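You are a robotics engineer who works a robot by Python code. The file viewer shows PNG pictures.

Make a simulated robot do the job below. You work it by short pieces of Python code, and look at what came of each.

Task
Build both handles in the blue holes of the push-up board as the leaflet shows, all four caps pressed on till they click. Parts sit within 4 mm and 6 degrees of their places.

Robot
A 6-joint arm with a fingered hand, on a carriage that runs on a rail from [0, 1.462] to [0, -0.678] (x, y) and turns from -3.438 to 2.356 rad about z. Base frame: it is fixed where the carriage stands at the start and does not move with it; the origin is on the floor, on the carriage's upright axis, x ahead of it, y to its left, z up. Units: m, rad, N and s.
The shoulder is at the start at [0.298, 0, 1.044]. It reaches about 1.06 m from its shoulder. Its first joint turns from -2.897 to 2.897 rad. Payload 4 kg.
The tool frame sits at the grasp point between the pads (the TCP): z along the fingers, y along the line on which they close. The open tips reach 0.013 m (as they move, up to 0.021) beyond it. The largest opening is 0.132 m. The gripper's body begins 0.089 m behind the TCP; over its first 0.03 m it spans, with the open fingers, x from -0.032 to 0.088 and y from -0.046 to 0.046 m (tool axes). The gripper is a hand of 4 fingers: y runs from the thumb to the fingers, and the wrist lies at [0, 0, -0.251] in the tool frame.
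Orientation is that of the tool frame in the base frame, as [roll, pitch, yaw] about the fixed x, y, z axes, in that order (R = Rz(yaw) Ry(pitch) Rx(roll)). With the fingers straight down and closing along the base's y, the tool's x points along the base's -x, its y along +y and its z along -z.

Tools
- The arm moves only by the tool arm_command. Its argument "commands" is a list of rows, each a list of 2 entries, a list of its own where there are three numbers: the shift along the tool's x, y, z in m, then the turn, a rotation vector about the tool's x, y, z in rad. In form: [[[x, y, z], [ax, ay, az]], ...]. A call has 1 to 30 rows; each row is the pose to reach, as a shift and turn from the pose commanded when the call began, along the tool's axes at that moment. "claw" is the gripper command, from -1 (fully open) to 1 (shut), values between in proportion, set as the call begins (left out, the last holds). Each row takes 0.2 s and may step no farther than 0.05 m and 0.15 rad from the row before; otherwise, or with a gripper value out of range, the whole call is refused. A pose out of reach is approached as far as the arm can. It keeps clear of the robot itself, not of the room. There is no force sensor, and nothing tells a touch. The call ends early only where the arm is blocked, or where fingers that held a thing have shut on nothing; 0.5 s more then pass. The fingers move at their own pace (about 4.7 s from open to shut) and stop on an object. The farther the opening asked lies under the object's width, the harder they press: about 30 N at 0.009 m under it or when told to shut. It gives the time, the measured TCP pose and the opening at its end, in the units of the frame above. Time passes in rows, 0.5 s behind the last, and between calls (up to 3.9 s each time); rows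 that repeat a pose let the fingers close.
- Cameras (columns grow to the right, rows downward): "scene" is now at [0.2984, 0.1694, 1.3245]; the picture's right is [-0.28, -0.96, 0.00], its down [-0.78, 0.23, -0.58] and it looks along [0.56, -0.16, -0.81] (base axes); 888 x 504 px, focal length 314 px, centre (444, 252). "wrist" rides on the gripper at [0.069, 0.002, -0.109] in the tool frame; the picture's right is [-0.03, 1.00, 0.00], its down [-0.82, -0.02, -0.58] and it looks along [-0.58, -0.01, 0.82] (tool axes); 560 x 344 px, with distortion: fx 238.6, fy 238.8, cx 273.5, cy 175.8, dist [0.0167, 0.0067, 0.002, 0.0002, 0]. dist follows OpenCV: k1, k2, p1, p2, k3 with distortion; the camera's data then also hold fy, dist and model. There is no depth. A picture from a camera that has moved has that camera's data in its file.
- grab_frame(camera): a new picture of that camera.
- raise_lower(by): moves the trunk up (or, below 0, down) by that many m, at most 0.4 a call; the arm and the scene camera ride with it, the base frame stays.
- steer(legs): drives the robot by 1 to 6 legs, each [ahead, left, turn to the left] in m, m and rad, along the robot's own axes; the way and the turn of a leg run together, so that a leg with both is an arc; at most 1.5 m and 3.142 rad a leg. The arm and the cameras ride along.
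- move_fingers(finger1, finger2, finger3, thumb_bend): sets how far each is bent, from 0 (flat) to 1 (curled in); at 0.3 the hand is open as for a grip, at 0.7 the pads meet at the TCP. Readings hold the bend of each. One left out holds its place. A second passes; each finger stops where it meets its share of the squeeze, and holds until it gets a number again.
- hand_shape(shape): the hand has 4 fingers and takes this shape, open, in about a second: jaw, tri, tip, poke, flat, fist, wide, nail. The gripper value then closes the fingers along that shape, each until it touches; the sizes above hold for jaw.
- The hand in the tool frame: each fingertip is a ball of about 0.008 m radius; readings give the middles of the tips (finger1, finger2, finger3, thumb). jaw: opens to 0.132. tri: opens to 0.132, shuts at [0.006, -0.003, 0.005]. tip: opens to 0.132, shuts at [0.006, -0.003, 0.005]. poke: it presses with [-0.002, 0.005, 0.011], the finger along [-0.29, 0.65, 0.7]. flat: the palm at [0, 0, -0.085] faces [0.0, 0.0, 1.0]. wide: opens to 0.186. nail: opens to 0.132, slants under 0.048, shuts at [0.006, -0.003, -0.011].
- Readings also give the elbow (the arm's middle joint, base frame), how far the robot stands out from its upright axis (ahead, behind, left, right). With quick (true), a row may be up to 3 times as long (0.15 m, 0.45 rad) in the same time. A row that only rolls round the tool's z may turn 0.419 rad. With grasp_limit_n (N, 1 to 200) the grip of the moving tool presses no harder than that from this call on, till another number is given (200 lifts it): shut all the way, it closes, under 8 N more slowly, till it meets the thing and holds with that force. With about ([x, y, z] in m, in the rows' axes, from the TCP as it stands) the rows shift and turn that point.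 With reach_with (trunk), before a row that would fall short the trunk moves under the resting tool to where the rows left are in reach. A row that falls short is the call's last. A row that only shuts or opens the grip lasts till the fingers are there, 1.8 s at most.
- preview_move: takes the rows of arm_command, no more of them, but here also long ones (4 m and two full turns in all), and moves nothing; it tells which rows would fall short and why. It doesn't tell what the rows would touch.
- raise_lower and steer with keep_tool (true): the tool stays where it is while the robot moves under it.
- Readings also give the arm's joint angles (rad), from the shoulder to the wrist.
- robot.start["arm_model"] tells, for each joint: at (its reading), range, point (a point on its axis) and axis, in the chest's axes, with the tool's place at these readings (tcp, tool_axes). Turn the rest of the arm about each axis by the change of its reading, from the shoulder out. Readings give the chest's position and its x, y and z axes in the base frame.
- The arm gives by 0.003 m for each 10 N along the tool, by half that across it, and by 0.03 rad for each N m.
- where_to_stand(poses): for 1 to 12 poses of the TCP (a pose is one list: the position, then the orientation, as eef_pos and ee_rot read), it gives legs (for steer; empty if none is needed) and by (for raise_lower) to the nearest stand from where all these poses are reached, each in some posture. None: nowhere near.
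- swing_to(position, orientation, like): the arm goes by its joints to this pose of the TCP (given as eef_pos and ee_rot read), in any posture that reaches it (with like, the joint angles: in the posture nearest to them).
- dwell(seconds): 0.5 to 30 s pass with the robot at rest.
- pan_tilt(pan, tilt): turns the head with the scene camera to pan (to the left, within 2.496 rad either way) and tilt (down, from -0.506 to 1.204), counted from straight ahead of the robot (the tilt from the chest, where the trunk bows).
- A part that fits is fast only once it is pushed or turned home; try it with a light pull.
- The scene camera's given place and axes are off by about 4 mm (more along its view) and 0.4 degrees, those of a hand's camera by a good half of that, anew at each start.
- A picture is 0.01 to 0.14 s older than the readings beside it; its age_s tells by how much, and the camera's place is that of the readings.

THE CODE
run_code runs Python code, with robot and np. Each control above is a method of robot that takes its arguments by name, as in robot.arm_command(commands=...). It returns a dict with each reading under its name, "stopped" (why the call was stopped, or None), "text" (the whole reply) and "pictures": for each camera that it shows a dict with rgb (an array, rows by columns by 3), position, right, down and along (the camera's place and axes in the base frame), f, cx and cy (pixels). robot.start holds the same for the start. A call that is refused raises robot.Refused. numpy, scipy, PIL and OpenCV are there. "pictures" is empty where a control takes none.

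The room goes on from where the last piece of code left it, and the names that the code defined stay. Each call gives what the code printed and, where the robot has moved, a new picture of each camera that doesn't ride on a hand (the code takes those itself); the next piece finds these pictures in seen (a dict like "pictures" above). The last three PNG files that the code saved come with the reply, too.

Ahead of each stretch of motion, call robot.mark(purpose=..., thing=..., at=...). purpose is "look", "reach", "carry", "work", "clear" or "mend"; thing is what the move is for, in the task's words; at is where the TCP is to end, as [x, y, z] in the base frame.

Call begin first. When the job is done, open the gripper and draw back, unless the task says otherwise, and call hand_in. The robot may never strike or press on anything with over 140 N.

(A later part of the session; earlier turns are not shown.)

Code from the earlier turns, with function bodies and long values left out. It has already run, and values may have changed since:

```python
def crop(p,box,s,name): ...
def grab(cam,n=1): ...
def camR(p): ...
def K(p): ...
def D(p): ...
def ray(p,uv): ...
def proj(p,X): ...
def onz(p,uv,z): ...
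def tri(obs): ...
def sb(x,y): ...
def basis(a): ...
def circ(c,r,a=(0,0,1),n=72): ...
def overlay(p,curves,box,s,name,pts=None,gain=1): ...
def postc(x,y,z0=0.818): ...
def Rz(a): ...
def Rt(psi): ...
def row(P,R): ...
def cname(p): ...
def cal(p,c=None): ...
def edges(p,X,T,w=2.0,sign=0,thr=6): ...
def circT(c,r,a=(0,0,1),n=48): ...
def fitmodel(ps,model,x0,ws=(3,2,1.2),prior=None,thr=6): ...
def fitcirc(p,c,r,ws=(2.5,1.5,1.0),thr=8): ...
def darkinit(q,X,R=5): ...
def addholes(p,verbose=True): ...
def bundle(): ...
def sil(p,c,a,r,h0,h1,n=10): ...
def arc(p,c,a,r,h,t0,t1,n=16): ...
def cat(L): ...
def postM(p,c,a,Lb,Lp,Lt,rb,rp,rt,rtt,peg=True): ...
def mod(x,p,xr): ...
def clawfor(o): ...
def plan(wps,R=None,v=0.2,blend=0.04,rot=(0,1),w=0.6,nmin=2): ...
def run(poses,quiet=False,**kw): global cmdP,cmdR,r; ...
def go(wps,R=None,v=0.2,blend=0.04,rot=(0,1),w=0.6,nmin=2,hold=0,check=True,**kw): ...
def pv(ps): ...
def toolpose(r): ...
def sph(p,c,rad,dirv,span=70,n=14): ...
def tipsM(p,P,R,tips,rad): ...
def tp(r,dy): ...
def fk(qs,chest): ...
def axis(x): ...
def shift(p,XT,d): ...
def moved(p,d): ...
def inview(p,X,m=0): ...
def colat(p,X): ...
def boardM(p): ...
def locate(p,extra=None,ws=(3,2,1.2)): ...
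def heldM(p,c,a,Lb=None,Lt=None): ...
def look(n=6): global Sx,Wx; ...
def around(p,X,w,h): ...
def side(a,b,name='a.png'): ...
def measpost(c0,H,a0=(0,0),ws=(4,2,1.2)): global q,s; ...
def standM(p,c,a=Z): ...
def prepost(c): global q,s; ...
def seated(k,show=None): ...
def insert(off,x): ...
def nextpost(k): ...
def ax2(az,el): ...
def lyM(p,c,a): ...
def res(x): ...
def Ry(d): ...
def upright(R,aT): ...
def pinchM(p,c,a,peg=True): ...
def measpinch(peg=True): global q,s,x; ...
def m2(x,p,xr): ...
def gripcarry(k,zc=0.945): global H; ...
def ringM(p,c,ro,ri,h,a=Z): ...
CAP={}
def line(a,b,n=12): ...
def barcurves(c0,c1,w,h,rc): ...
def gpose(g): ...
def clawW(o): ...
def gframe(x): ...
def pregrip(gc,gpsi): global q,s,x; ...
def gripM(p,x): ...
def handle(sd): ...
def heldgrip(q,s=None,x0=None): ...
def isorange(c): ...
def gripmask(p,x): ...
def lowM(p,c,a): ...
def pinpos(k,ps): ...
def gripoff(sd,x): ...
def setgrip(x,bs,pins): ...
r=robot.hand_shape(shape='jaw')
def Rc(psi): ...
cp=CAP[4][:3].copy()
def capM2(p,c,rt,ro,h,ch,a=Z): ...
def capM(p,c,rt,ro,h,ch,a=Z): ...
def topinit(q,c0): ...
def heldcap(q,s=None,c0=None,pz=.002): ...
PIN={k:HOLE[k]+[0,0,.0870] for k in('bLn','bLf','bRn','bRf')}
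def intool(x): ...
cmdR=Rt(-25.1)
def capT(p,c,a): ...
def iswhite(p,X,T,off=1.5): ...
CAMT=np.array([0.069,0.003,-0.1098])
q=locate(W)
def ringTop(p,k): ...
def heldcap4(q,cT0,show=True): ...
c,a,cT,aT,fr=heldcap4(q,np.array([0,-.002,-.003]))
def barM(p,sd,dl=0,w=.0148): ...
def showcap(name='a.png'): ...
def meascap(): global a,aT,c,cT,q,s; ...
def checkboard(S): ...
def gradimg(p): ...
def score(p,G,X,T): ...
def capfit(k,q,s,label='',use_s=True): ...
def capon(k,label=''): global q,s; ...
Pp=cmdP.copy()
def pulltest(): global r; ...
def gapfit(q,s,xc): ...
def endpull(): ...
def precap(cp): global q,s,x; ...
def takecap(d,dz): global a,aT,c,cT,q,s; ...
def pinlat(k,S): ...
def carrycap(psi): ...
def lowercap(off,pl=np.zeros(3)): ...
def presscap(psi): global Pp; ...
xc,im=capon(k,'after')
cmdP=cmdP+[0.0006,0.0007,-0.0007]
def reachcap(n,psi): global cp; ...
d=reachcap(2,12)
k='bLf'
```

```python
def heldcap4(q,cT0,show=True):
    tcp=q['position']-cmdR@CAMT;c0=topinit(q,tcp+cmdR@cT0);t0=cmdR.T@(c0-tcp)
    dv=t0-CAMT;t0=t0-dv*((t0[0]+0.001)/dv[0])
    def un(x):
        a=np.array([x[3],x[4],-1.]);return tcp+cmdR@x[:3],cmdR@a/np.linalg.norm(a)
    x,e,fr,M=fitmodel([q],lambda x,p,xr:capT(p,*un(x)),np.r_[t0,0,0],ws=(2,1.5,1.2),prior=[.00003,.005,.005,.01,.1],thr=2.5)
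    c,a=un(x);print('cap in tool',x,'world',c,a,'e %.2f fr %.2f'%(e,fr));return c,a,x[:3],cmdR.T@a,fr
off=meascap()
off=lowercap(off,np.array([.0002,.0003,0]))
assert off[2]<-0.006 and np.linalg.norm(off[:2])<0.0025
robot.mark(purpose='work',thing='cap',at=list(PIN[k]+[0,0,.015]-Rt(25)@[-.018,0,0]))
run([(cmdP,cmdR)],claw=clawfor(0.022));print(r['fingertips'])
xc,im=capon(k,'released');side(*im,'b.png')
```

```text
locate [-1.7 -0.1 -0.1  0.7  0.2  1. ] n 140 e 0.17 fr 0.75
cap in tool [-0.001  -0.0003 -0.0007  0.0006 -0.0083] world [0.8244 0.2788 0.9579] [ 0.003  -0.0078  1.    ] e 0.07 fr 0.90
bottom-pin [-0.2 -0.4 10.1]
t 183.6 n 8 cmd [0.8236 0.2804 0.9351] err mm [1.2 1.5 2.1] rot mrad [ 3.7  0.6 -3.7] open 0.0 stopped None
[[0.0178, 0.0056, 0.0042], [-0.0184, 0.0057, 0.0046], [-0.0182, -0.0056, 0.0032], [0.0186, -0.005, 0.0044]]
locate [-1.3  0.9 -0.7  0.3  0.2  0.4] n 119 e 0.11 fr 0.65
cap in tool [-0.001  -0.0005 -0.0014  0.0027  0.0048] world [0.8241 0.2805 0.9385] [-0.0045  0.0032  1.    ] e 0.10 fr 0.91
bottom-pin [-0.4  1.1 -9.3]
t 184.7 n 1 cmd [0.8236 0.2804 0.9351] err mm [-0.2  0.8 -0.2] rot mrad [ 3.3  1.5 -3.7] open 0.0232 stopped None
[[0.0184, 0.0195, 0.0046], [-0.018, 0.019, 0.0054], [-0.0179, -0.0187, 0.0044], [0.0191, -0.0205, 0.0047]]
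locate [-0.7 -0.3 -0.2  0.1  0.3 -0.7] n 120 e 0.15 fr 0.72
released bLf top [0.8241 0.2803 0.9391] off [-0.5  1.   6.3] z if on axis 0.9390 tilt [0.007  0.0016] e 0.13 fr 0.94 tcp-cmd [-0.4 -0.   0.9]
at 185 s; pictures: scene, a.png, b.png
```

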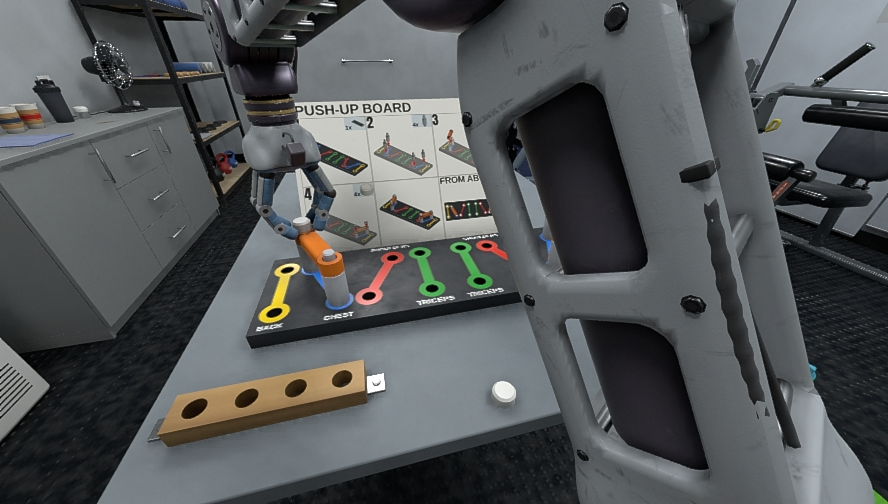

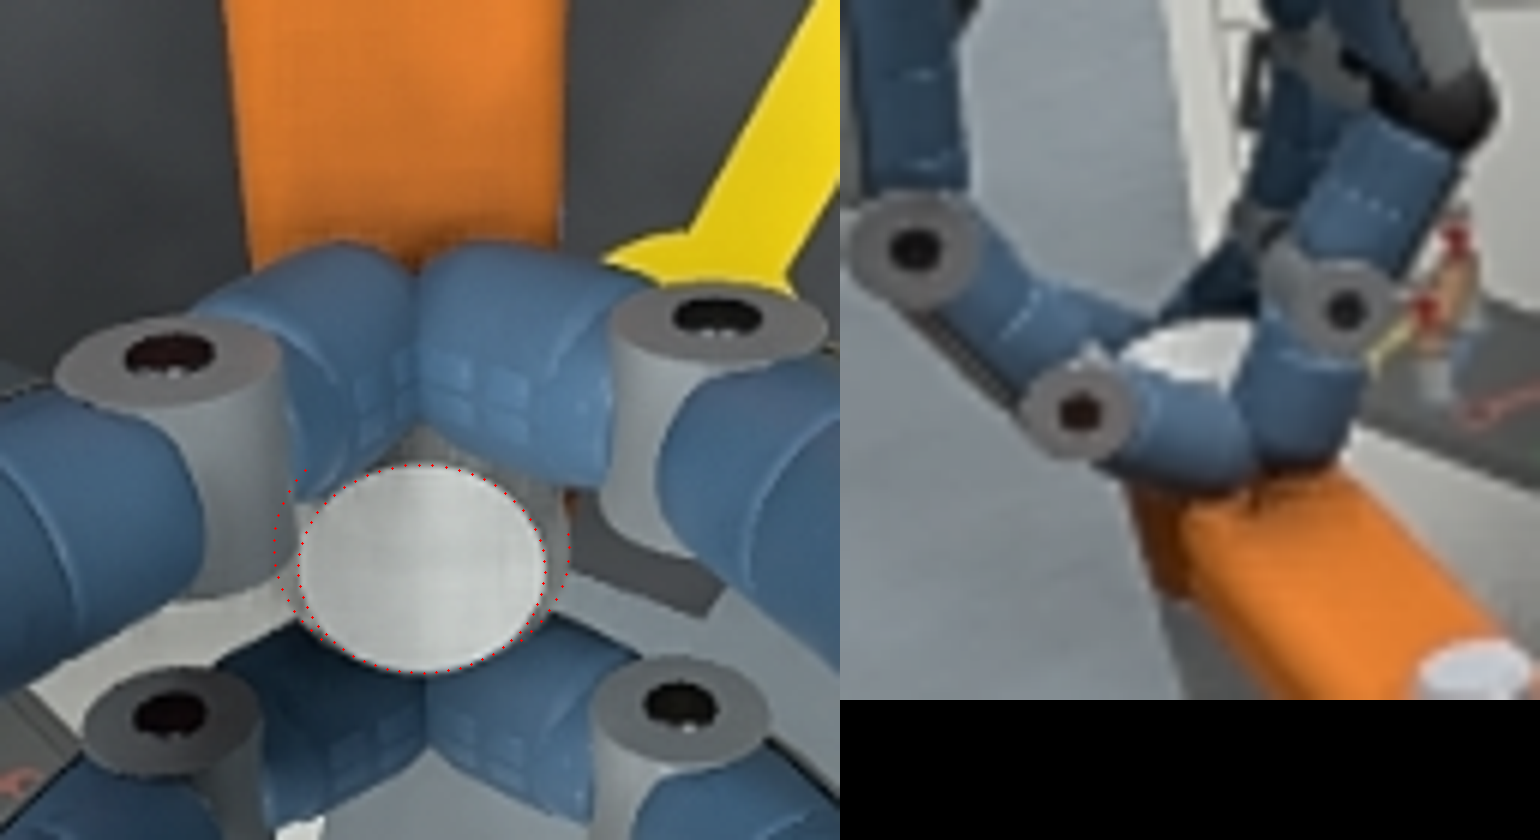

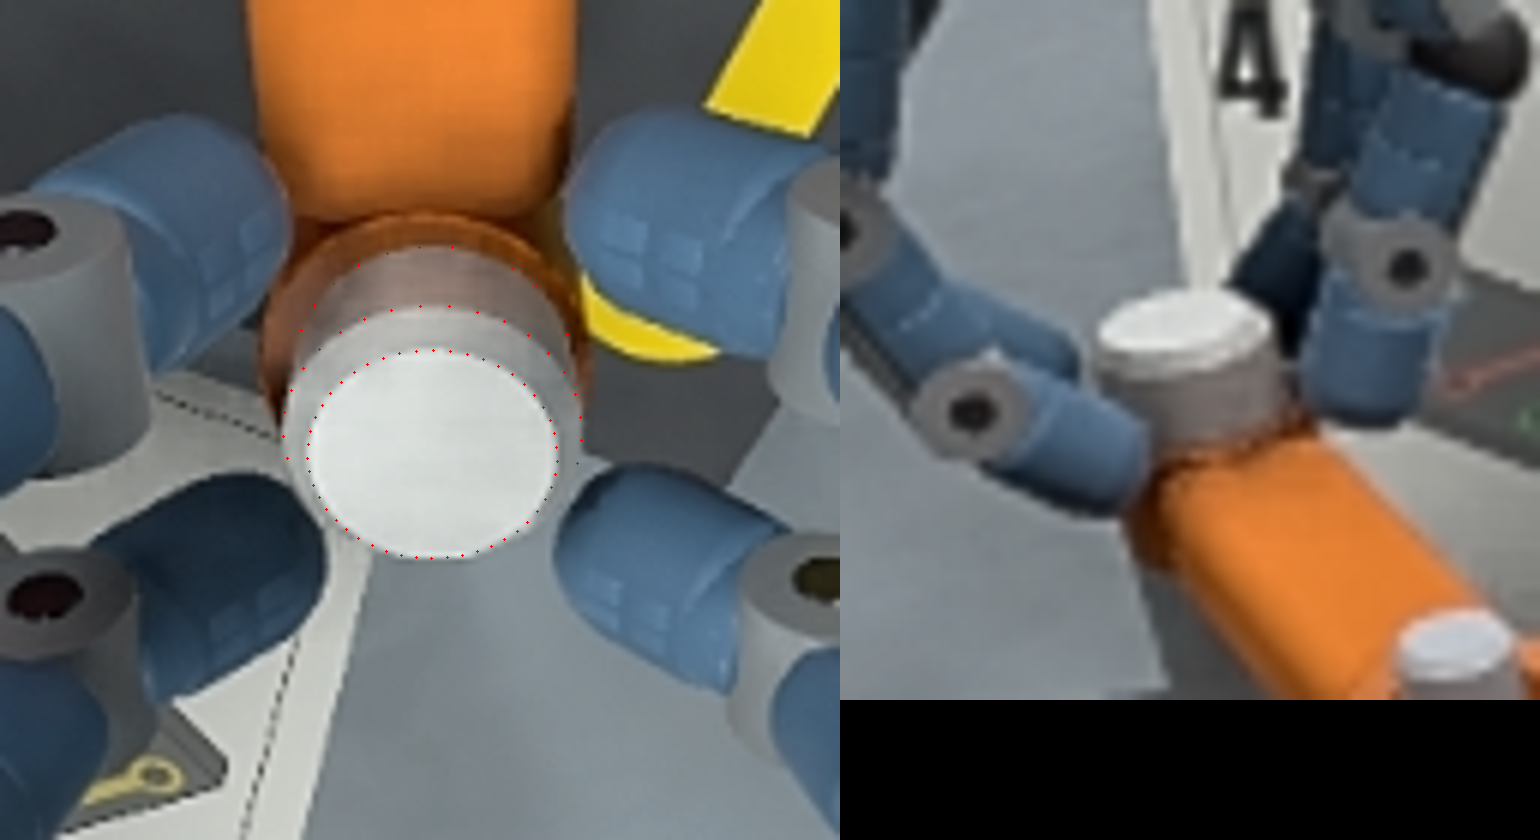

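```python
cmdP=cmdP+[0,0,0.001]
xc,im=presscap(25);side(*im,'c.png')
pulltest()
```

```text
t 186.0 n 5 cmd [0.8085 0.2718 0.959 ] err mm [0.7 0.8 0. ] rot mrad [ 3.7  0.6 -3.7] open 0.0097 stopped None
t 188.2 n 8 cmd [0.8085 0.2718 0.938 ] err mm [-1.   0.9 11.9] rot mrad [ 12.9 -19.4  -5.7] open 0.0 stopped None
[[0.0181, 0.0074, 0.0066], [-0.0173, 0.0062, 0.0033], [-0.018, -0.007, 0.0037], [0.019, -0.0059, 0.0058]]
locate [-1.5  0.3 -0.2  0.3  0.1  0.4] n 201 e 0.16 fr 0.80
pressed bLf top [0.8232 0.2797 0.9391] off [-1.4  0.3  6.3] z if on axis 0.9376 tilt [-0.0044 -0.0082] e 0.20 fr 0.49 tcp-cmd [-3.1 -1.4 10.9]
t 188.9 n 2 cmd [0.8085 0.2718 0.9545] err mm [ 0.1  0.1 -0.6] rot mrad [ 4.1 -0.3 -2.7] open 0.0 stopped None
t 190.2 n 1 cmd [0.8085 0.2718 0.9545] err mm [ 0.1  0.  -0.6] rot mrad [ 3.3  1.5 -2.7] open 0.0384 stopped None
t 191.0 n 2 cmd [0.8085 0.2718 0.9385] err mm [ 0.3  0.9 -0.9] rot mrad [ 2.9  4.7 -3.7] open 0.0375 stopped None
locate [-1.6  0.3  0.1  0.2 -0.1  0.8] n 297 e 0.17 fr 0.72
free bLf top [0.8242 0.28   0.9378] off [-0.4  0.7  5.1] z if on axis 0.9377 tilt [0.0095 0.0043] e 0.12 fr 0.93 tcp-cmd [-1.5 -0.6 -1. ]
[[0.018, 0.0261, 0.0057], [-0.0181, 0.02, 0.0075], [-0.0178, -0.0186, 0.0068], [0.019, -0.027, 0.0068]]
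t 193.0 n 2 cmd [0.8085 0.2718 0.9435] err mm [-1.  -0.1 -1.5] rot mrad [ 2.9  4.7 -3.7] open 0.0387 stopped None
[[0.018, 0.0261, 0.0057], [-0.0181, 0.02, 0.0075], [-0.0178, -0.0186, 0.0068], [0.019, -0.027, 0.0068]]
locate [-0.1 -0.7 -0.4  0.7  0.  -0.3] n 283 e 0.15 fr 0.73
pulled bLf top [0.8246 0.2786 0.9422] off [-0.  -0.7  9.4] z if on axis 0.9418 tilt [ 0.0043 -0.0089] e 0.14 fr 0.92 tcp-cmd [-0.8 -0.7 -0.7]
at 193 s; pictures: scene, c.png, a.png, b.png
```

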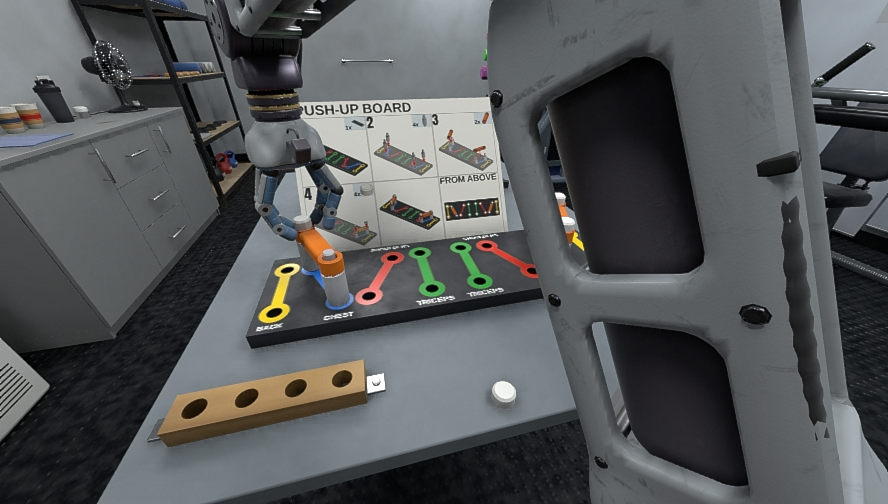

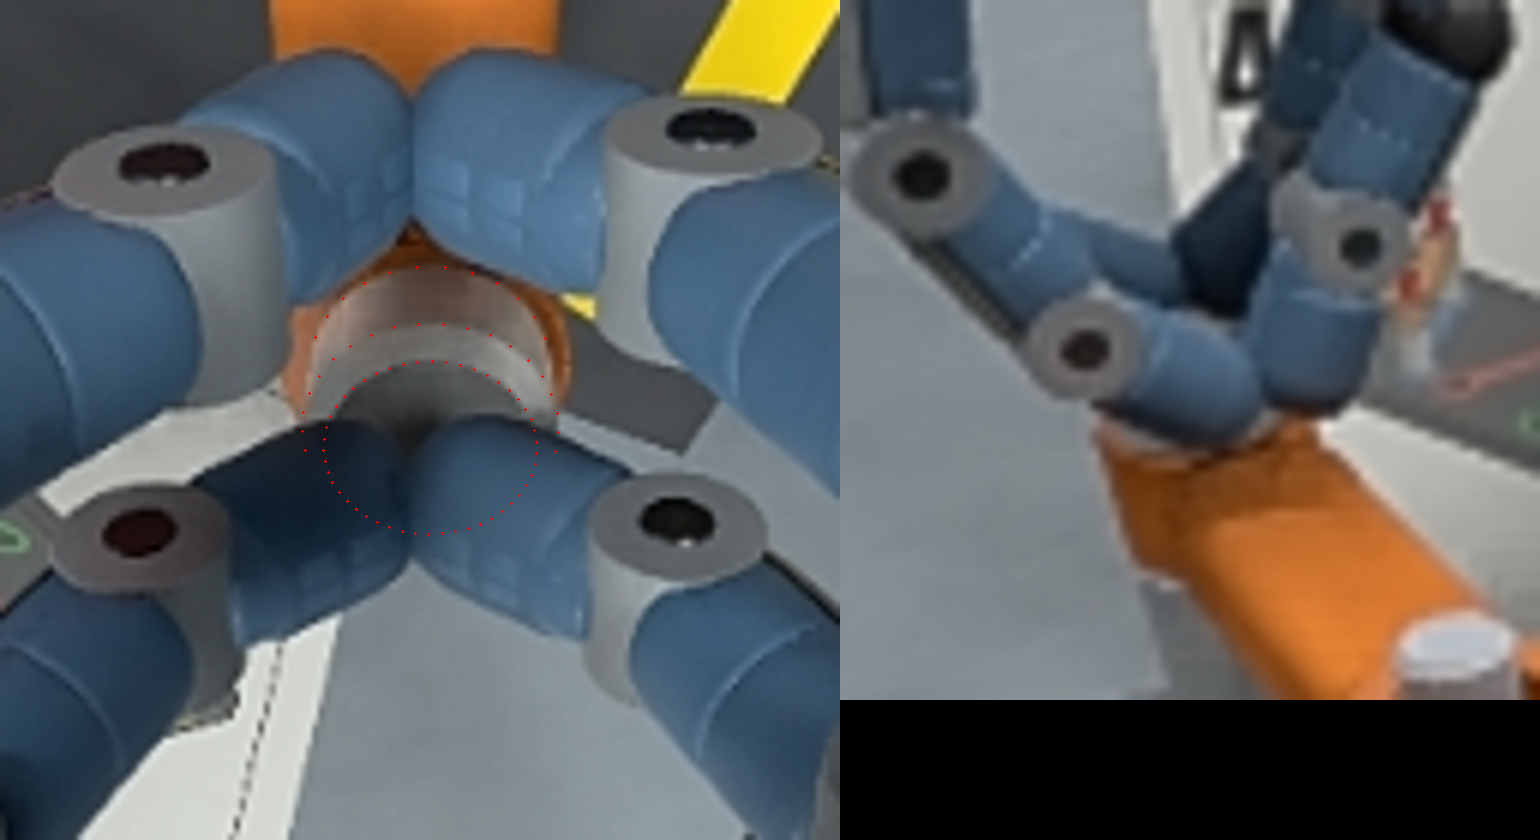

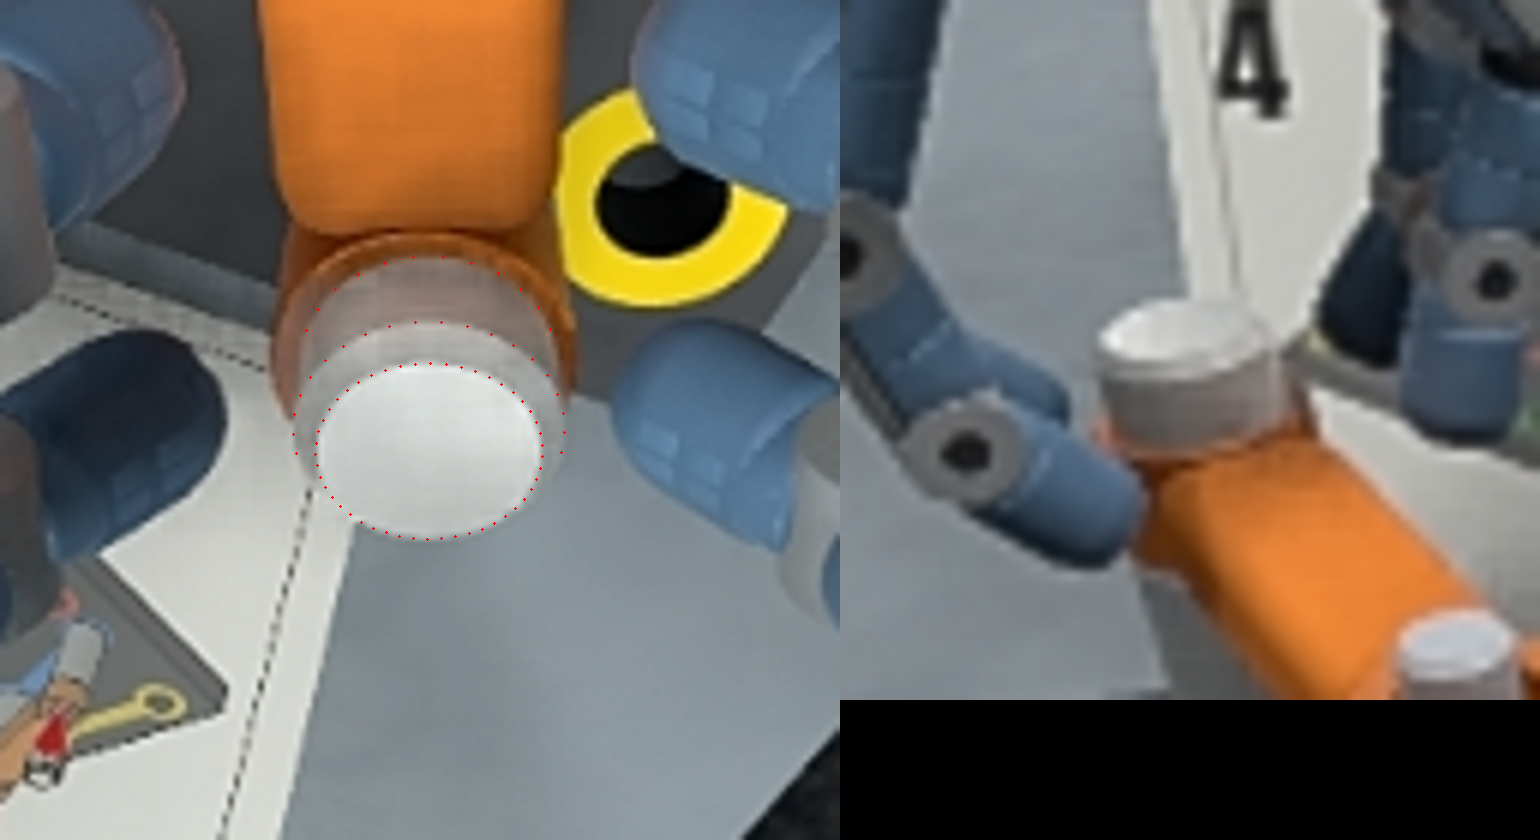

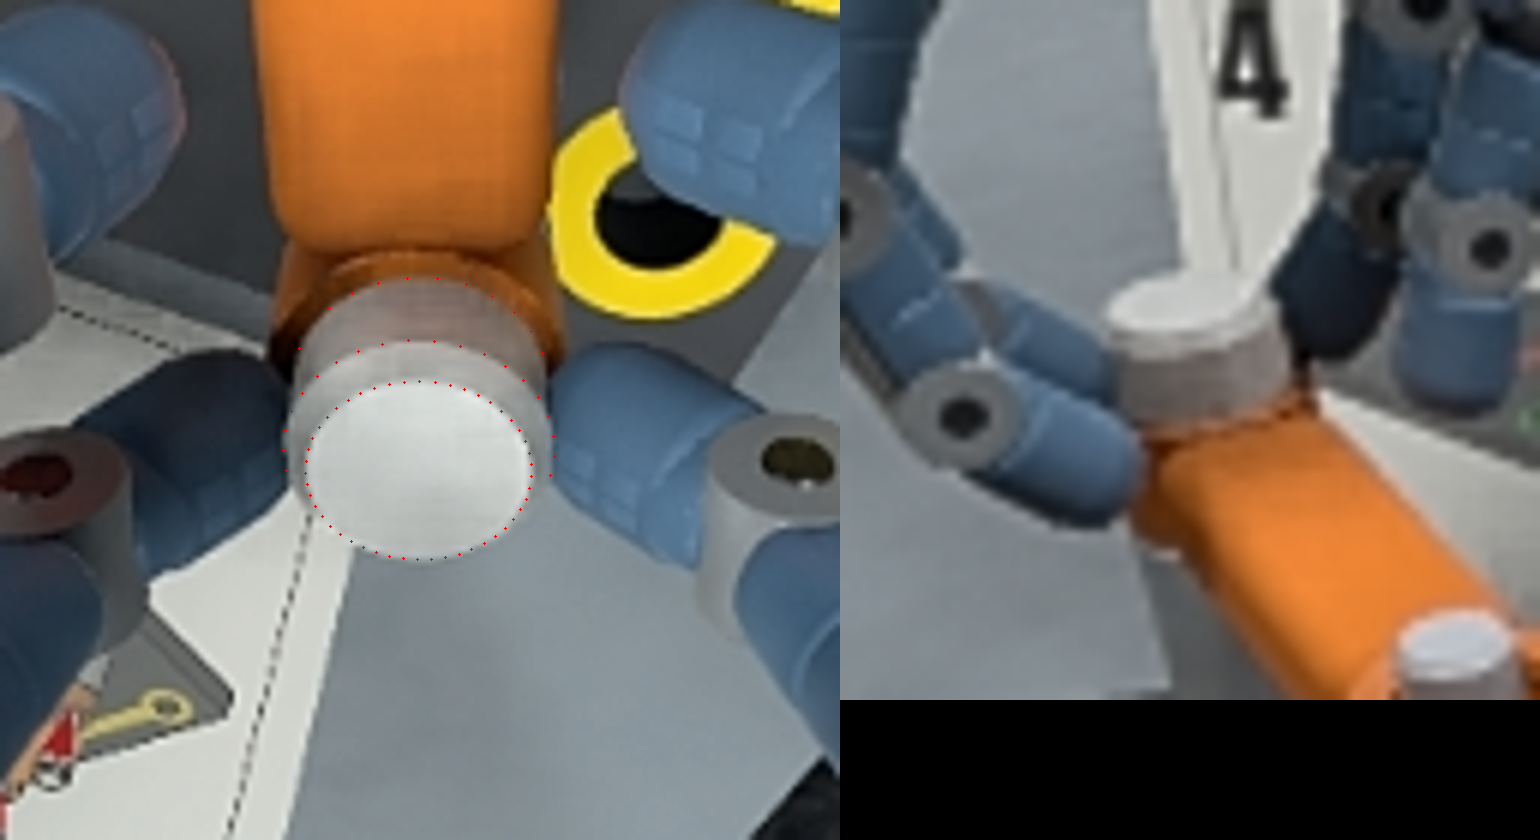

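```python
endpull()
xc,im=capon(k,'after')
cmdP=cmdP+[-0.0006,-0.0002,-0.0003]
d=reachcap(1,25)
```

```text
t 193.9 n 2 cmd [0.8085 0.2718 0.9385] err mm [0.6 2.2 1.3] rot mrad [ 2.9  4.7 -3.7] open 0.0387 stopped None
t 195.2 n 1 cmd [0.8085 0.2718 0.9385] err mm [0.6 2.1 1.3] rot mrad [ 3.7  2.8 -3.7] open 0.0368 stopped None
locate [-1.3 -1.1  0.4 -0.2 -0.7  1.4] n 267 e 0.19 fr 0.75
after bLf top [0.8251 0.28   0.938 ] off [0.5 0.6 5.2] z if on axis 0.9389 tilt [0.0123 0.0027] e 0.09 fr 0.91 tcp-cmd [-0.5 -0.1  0.1]
t 198.9 n 16 cmd [0.5318 0.0471 0.847 ] err mm [-0.2  2.1 -0.1] rot mrad [ 2.9  4.7 -3.7] open 0.0359 stopped None
[0.532  0.0464 0.835 ] cap top - tcp [  0.4  -0.9 -12.2] e 0.14 fr 0.85 tcp-cmd [-0.2  0.3  0.2]
at 199 s; pictures: scene, a.png
```

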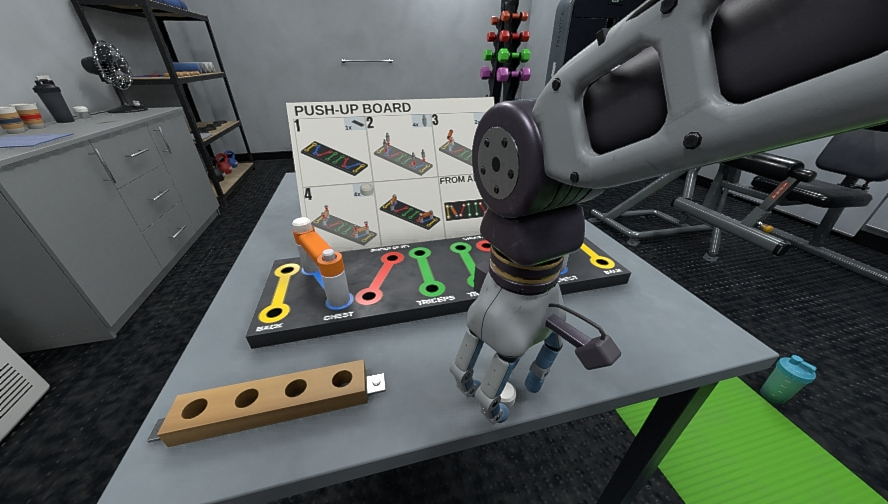

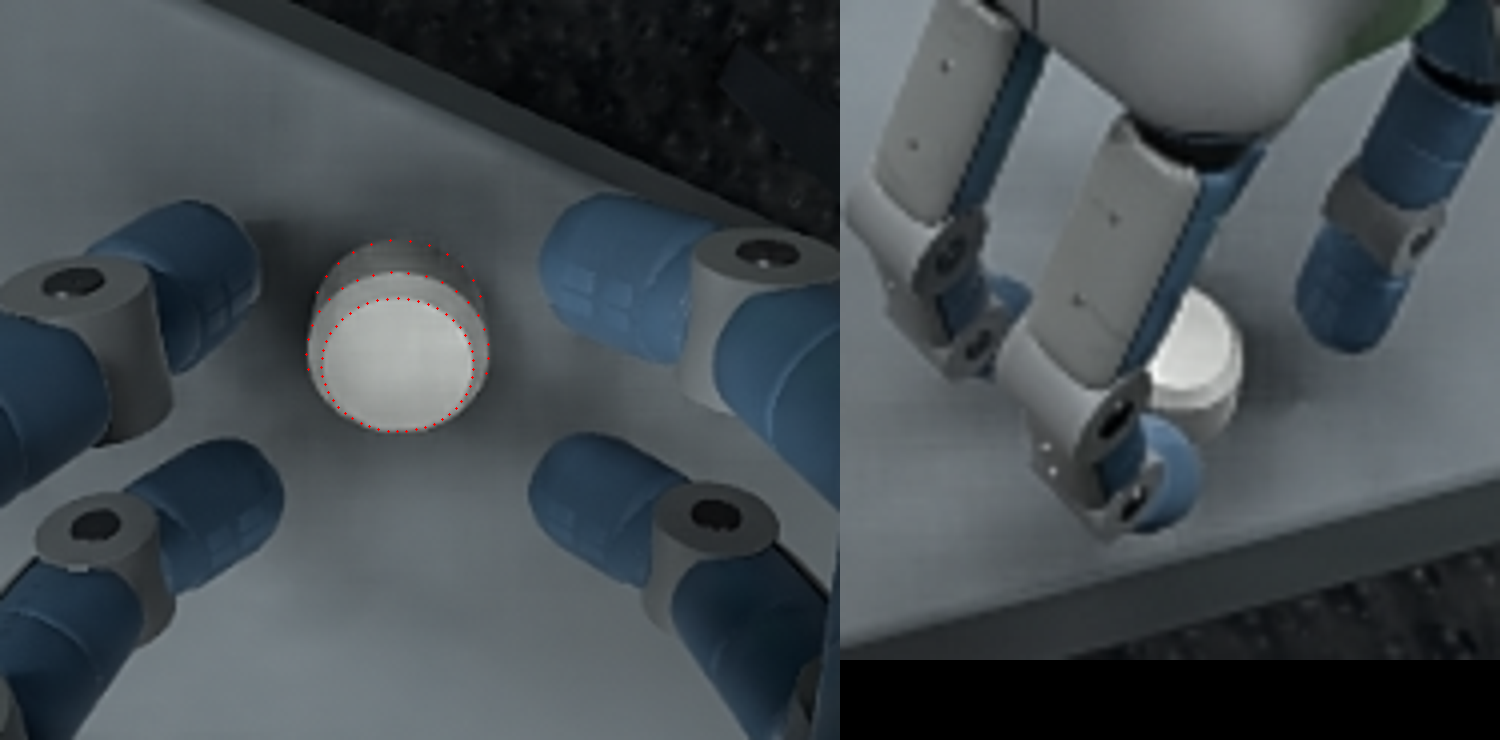

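```python
k='bLn';pl=pinlat(k,Sx);takecap(d,-0.0121)
assert abs(cT[1])<0.003 and -0.005<cT[2]<0.002 and abs(aT[:2]).max()<0.08
off=carrycap(25)
```

```text
bLn pin sideways mm [-0.1  0.4  0. ] fr 0.82
t 200.1 n 4 cmd [0.5321 0.0463 0.8349] err mm [1.6 2.  0.7] rot mrad [ 3.7  2.8 -3.7] open 0.0236 stopped None
t 201.8 n 1 cmd [0.5321 0.0463 0.8349] err mm [1.4 1.9 0.7] rot mrad [ 3.7  2.8 -3.7] open 0.0002 stopped None
[[0.018, 0.0085, 0.0039], [-0.0181, 0.0028, 0.004], [-0.0176, -0.0032, 0.0038], [0.0185, -0.003, 0.0037]]
cap in tool [-0.001   0.0008 -0.0006  0.0645  0.0649] world [0.5321 0.047  0.8364] [-0.0855  0.0314  0.9958] e 0.10 fr 0.86
t 202.9 n 4 cmd [0.5321 0.0463 0.8549] err mm [-0.   1.   0.5] rot mrad [ 3.7  2.8 -3.7] open 0.0002 stopped None
[[0.018, 0.0085, 0.0039], [-0.0174, 0.0044, 0.0038], [-0.0178, -0.0017, 0.0041], [0.0185, -0.003, 0.0037]]
cap in tool [-0.001   0.0011 -0.0006  0.0516  0.0688] world [0.5327 0.0467 0.8569] [-0.0756  0.0404  0.9963] e 0.10 fr 0.88
t 206.1 n 14 cmd [0.7233 0.2321 0.9561] err mm [0.7 1.6 1.5] rot mrad [ 2.9  4.7 -3.7] open 0.0002 stopped None
[[0.018, 0.0085, 0.0039], [-0.0184, 0.0041, 0.0059], [-0.0178, -0.0017, 0.0041], [0.0185, -0.003, 0.0037]]
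locate [-0.2 -0.1 -0.5 -1.5 -1.6  0.7] n 388 e 0.14 fr 0.89
cap in tool [-0.0003  0.0005 -0.0015  0.036   0.043 ] world [0.7234 0.2321 0.9585] [-0.0507  0.0237  0.9984] e 0.12 fr 0.90
bottom-pin [-0.7 -1.2 10.8]
at 206 s; pictures: scene, a.png
```

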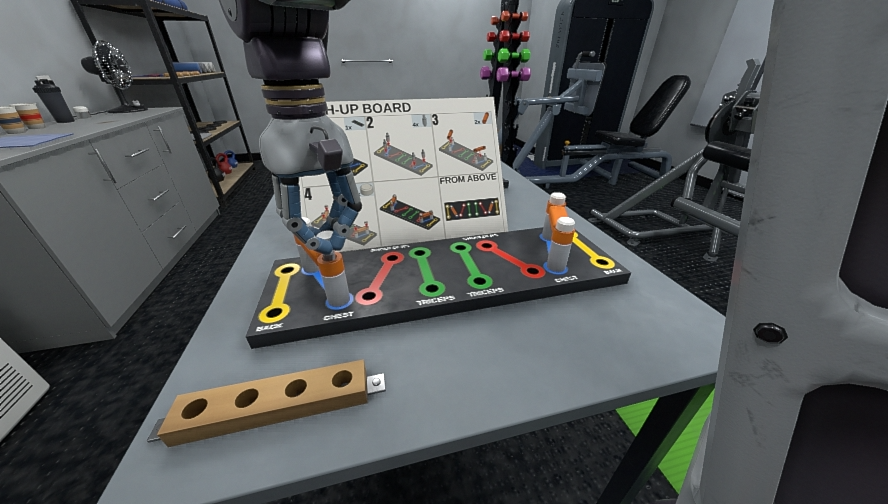

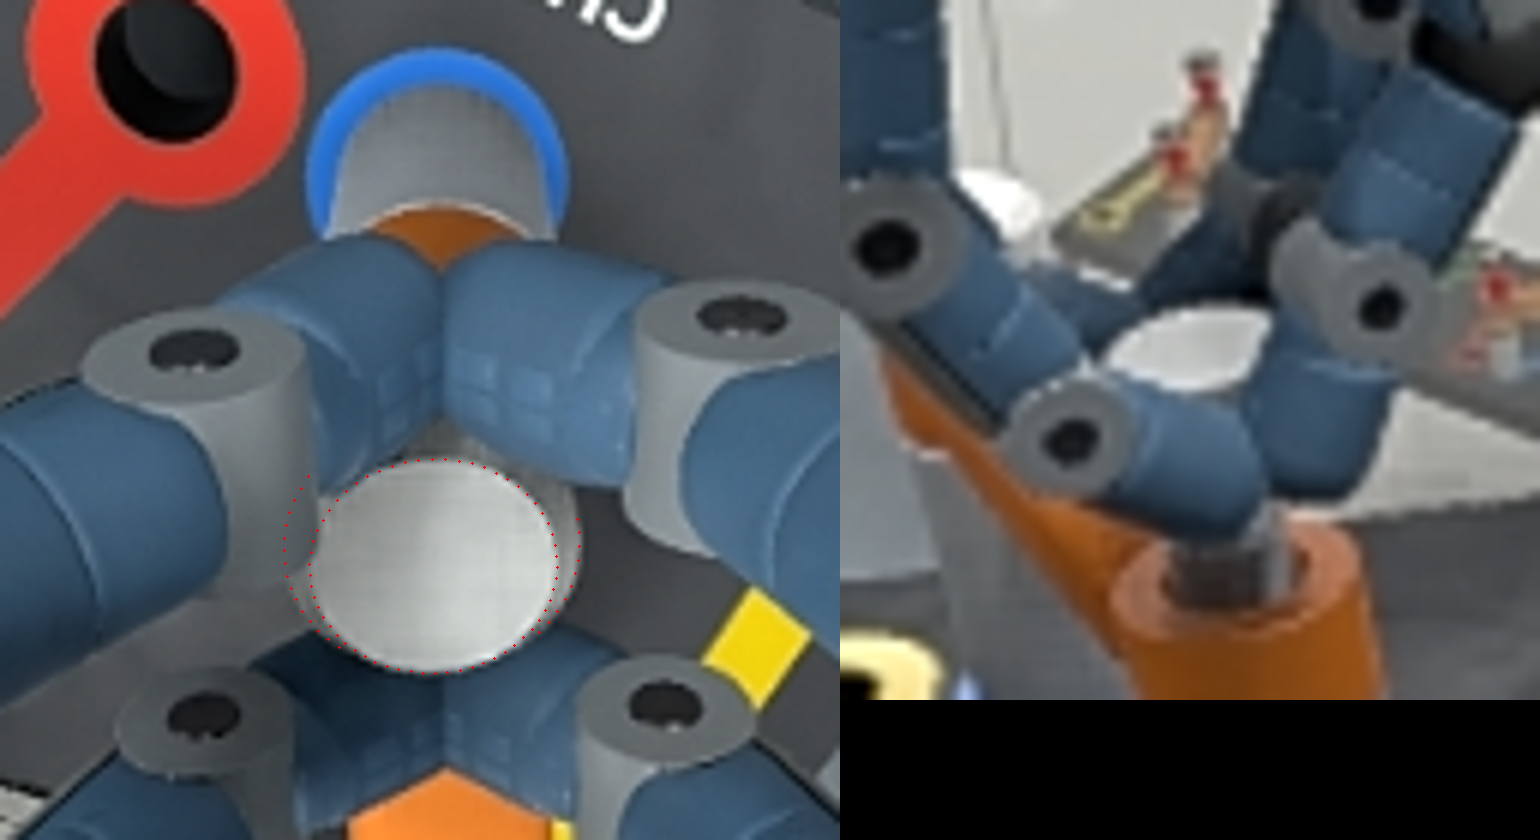

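```python
bT=cmdR.T@(c-a*.015-cmdP);at=aT*[.7,.7,1];Rk=upright(cmdR,at/np.linalg.norm(at))
P1=PIN[k]+[-.0002,.0002,.003]-Rk@bT
go([P1,P1-[0,0,.0128]],Rk,v=0.02,blend=0.003,rot=(0,0.35));print(r['fingertips'])
off=meascap()
assert off[2]<-0.006 and np.linalg.norm(off[:2])<0.0025
robot.mark(purpose='work',thing='cap',at=list(PIN[k]+[0,0,.015]-Rt(25)@[-.018,0,0]))
run([(cmdP,cmdR)],claw=clawfor(0.024));print(r['fingertips'])
xc,im=capon(k,'released');side(*im,'b.png')
```

```text
t 207.8 n 8 cmd [0.7243 0.2333 0.9355] err mm [ 1. -0.  2.] rot mrad [-1.7 -2.1 -4.1] open 0.0002 stopped None
[[0.0173, 0.0053, 0.0041], [-0.0181, 0.0036, 0.0041], [-0.0178, -0.0035, 0.0044], [0.0199, -0.0006, 0.0027]]
locate [-1.2 -0.4 -0.   1.4 -1.3 -1.3] n 324 e 0.15 fr 0.85
cap in tool [-0.001  -0.0004 -0.0031 -0.0083  0.0178] world [0.7252 0.233  0.9397] [0.0355 0.003  0.9994] e 0.10 fr 0.79
bottom-pin [-0.3  0.  -8.1]
t 209.1 n 1 cmd [0.7243 0.2333 0.9355] err mm [0.8 1.1 3. ] rot mrad [-1.9 -6.6 -5. ] open 0.0252 stopped None
[[0.0181, 0.0198, 0.0048], [-0.0181, 0.0207, 0.0052], [-0.0177, -0.0236, 0.0051], [0.0171, -0.0194, 0.0046]]
locate [-0.5 -0.2 -0.6 -0.   0.  -2. ] n 256 e 0.15 fr 0.86
released bLn top [0.727  0.2316 0.9378] off [ 2.1 -1.3  5. ] z if on axis 0.9401 tilt [-0.0345  0.1109] e 0.29 fr 0.29 tcp-cmd [-0.4 -0.1  2.2]
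at 209 s; pictures: scene, a.png, b.png
```

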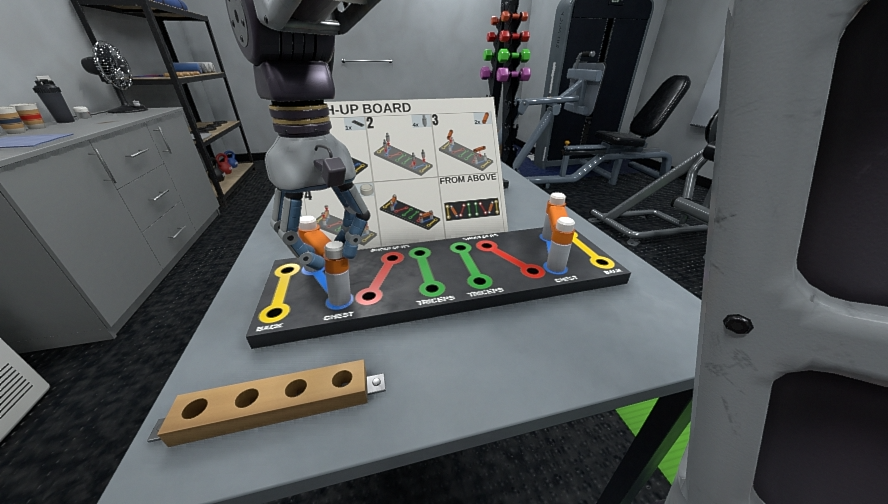

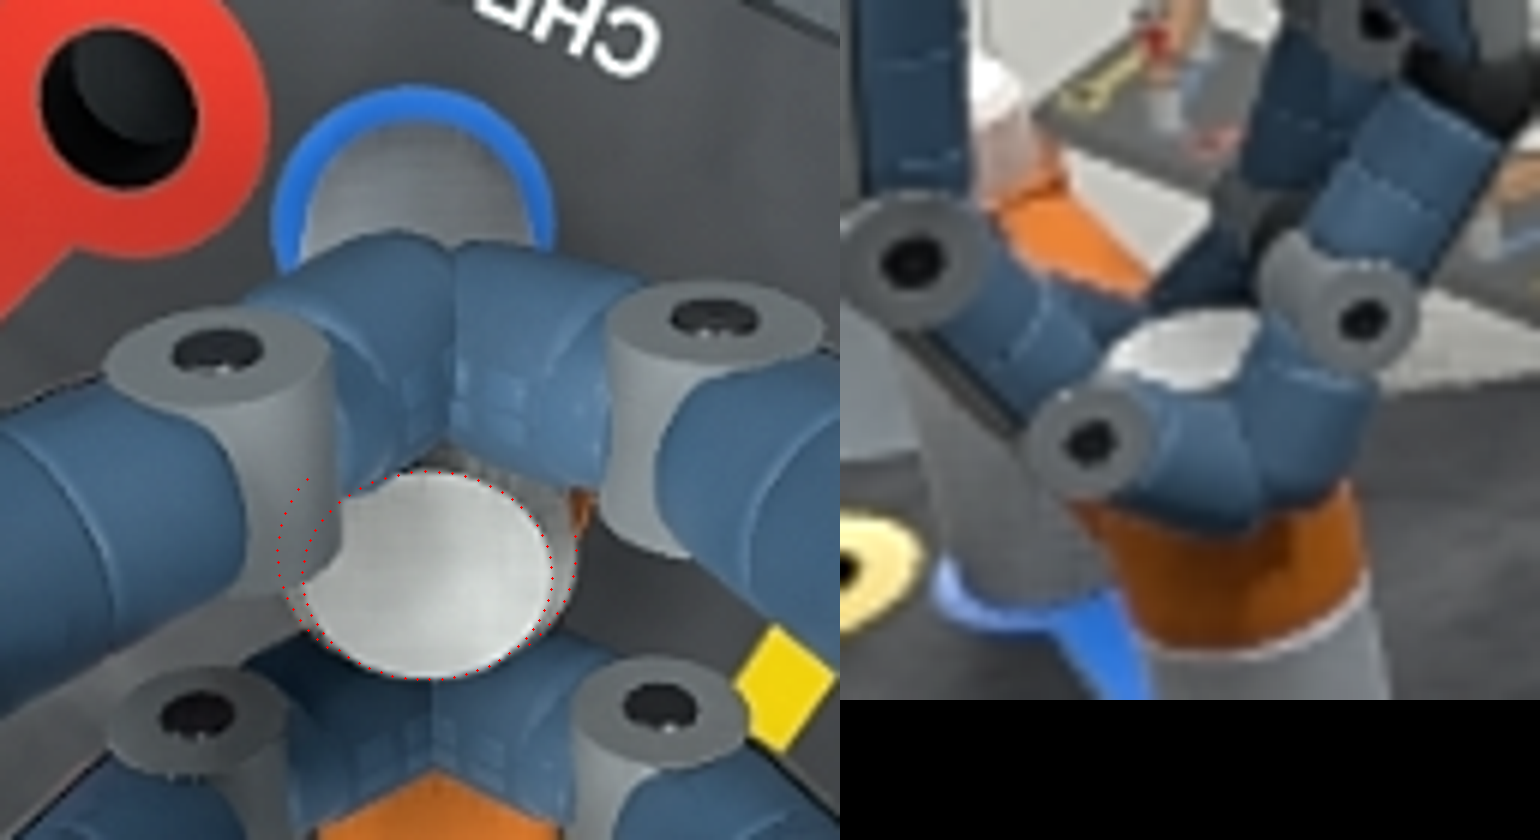

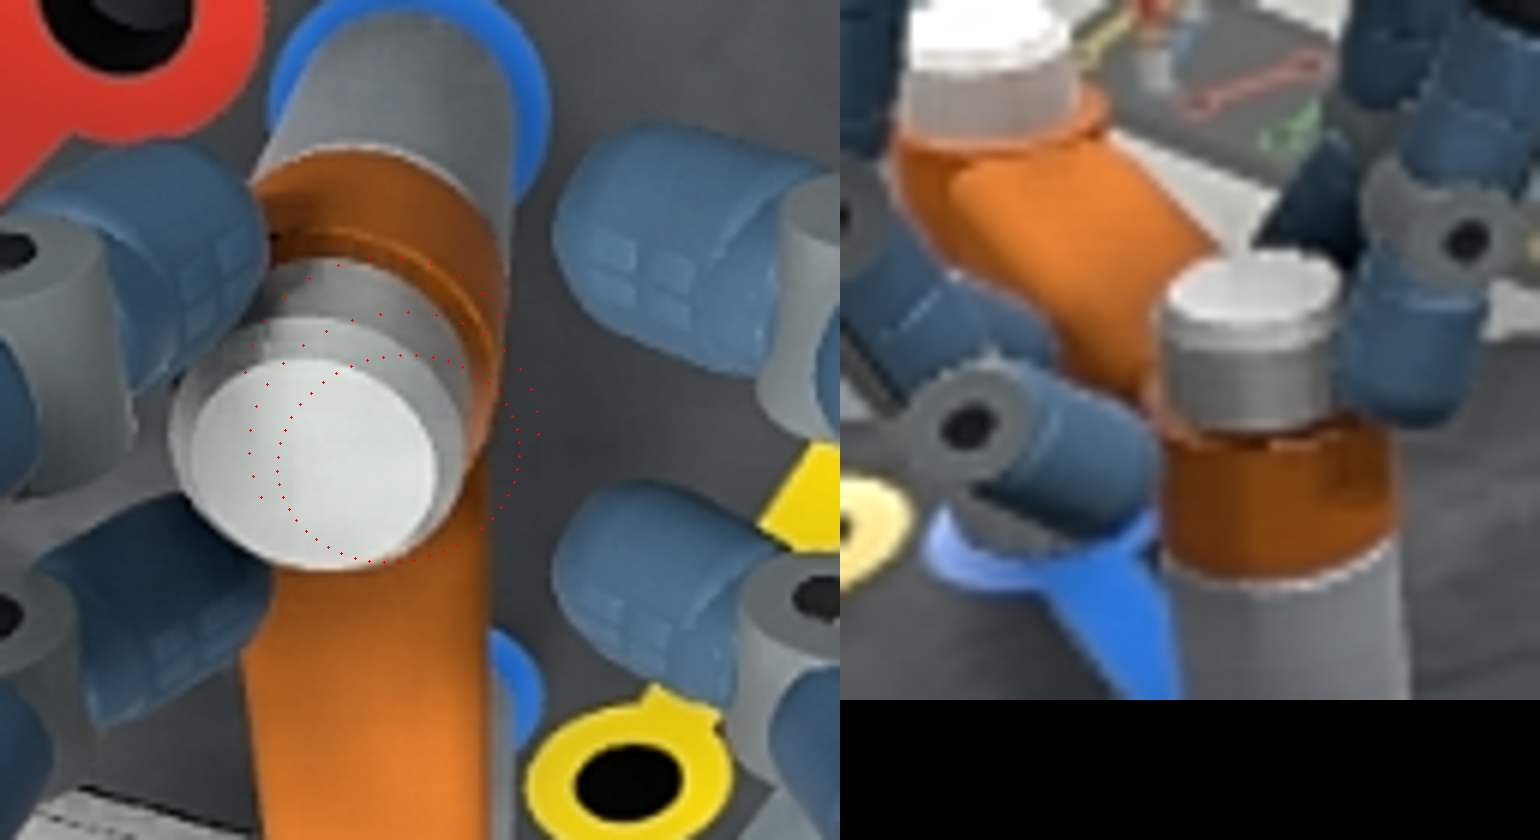

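```python
Rk=Rt(25);Pp=np.r_[PIN[k][:2],0.959]-Rk@[-.018,0,0]
go([(cmdP[0],cmdP[1],Pp[2]),Pp],Rk,v=0.045,blend=0.008,rot=(0.1,0.8))
xc,im=capon(k,'before');side(*im,'b.png');checkboard(Sx)
```

```text
t 210.8 n 7 cmd [0.7086 0.2253 0.959 ] err mm [ 2.4  0.7 -1.4] rot mrad [-2.3  1.1 -3.7] open 0.0236 stopped None
locate [-1.5  0.2 -0.4 -0.4 -2.3  0.3] n 410 e 0.12 fr 0.86
before bLn top [0.7247 0.233  0.9394] off [-0.2  0.1  6.6] z if on axis 0.9392 tilt [0.0061 0.0075] e 0.12 fr 0.79 tcp-cmd [ 0.5  0.2 -0.6]
yLf [-0.   0.2] r10.1; yLn [-0.   0.4] r10.3; rLn [-0.   0.2] r10.1; rLf [0.  0.1] r9.8; gLf [0.2 0.2] r9.9; gLn [0.1 0.2] r9.9; gRf [0.  0.1] r9.9; gRn [0.  0.1] r10.0; rRf [-0.   0.1] r9.7; rRn [0.  0.1] r9.7; yRn [0.1 0.1] r10.0
at 211 s; pictures: scene, b.png
```

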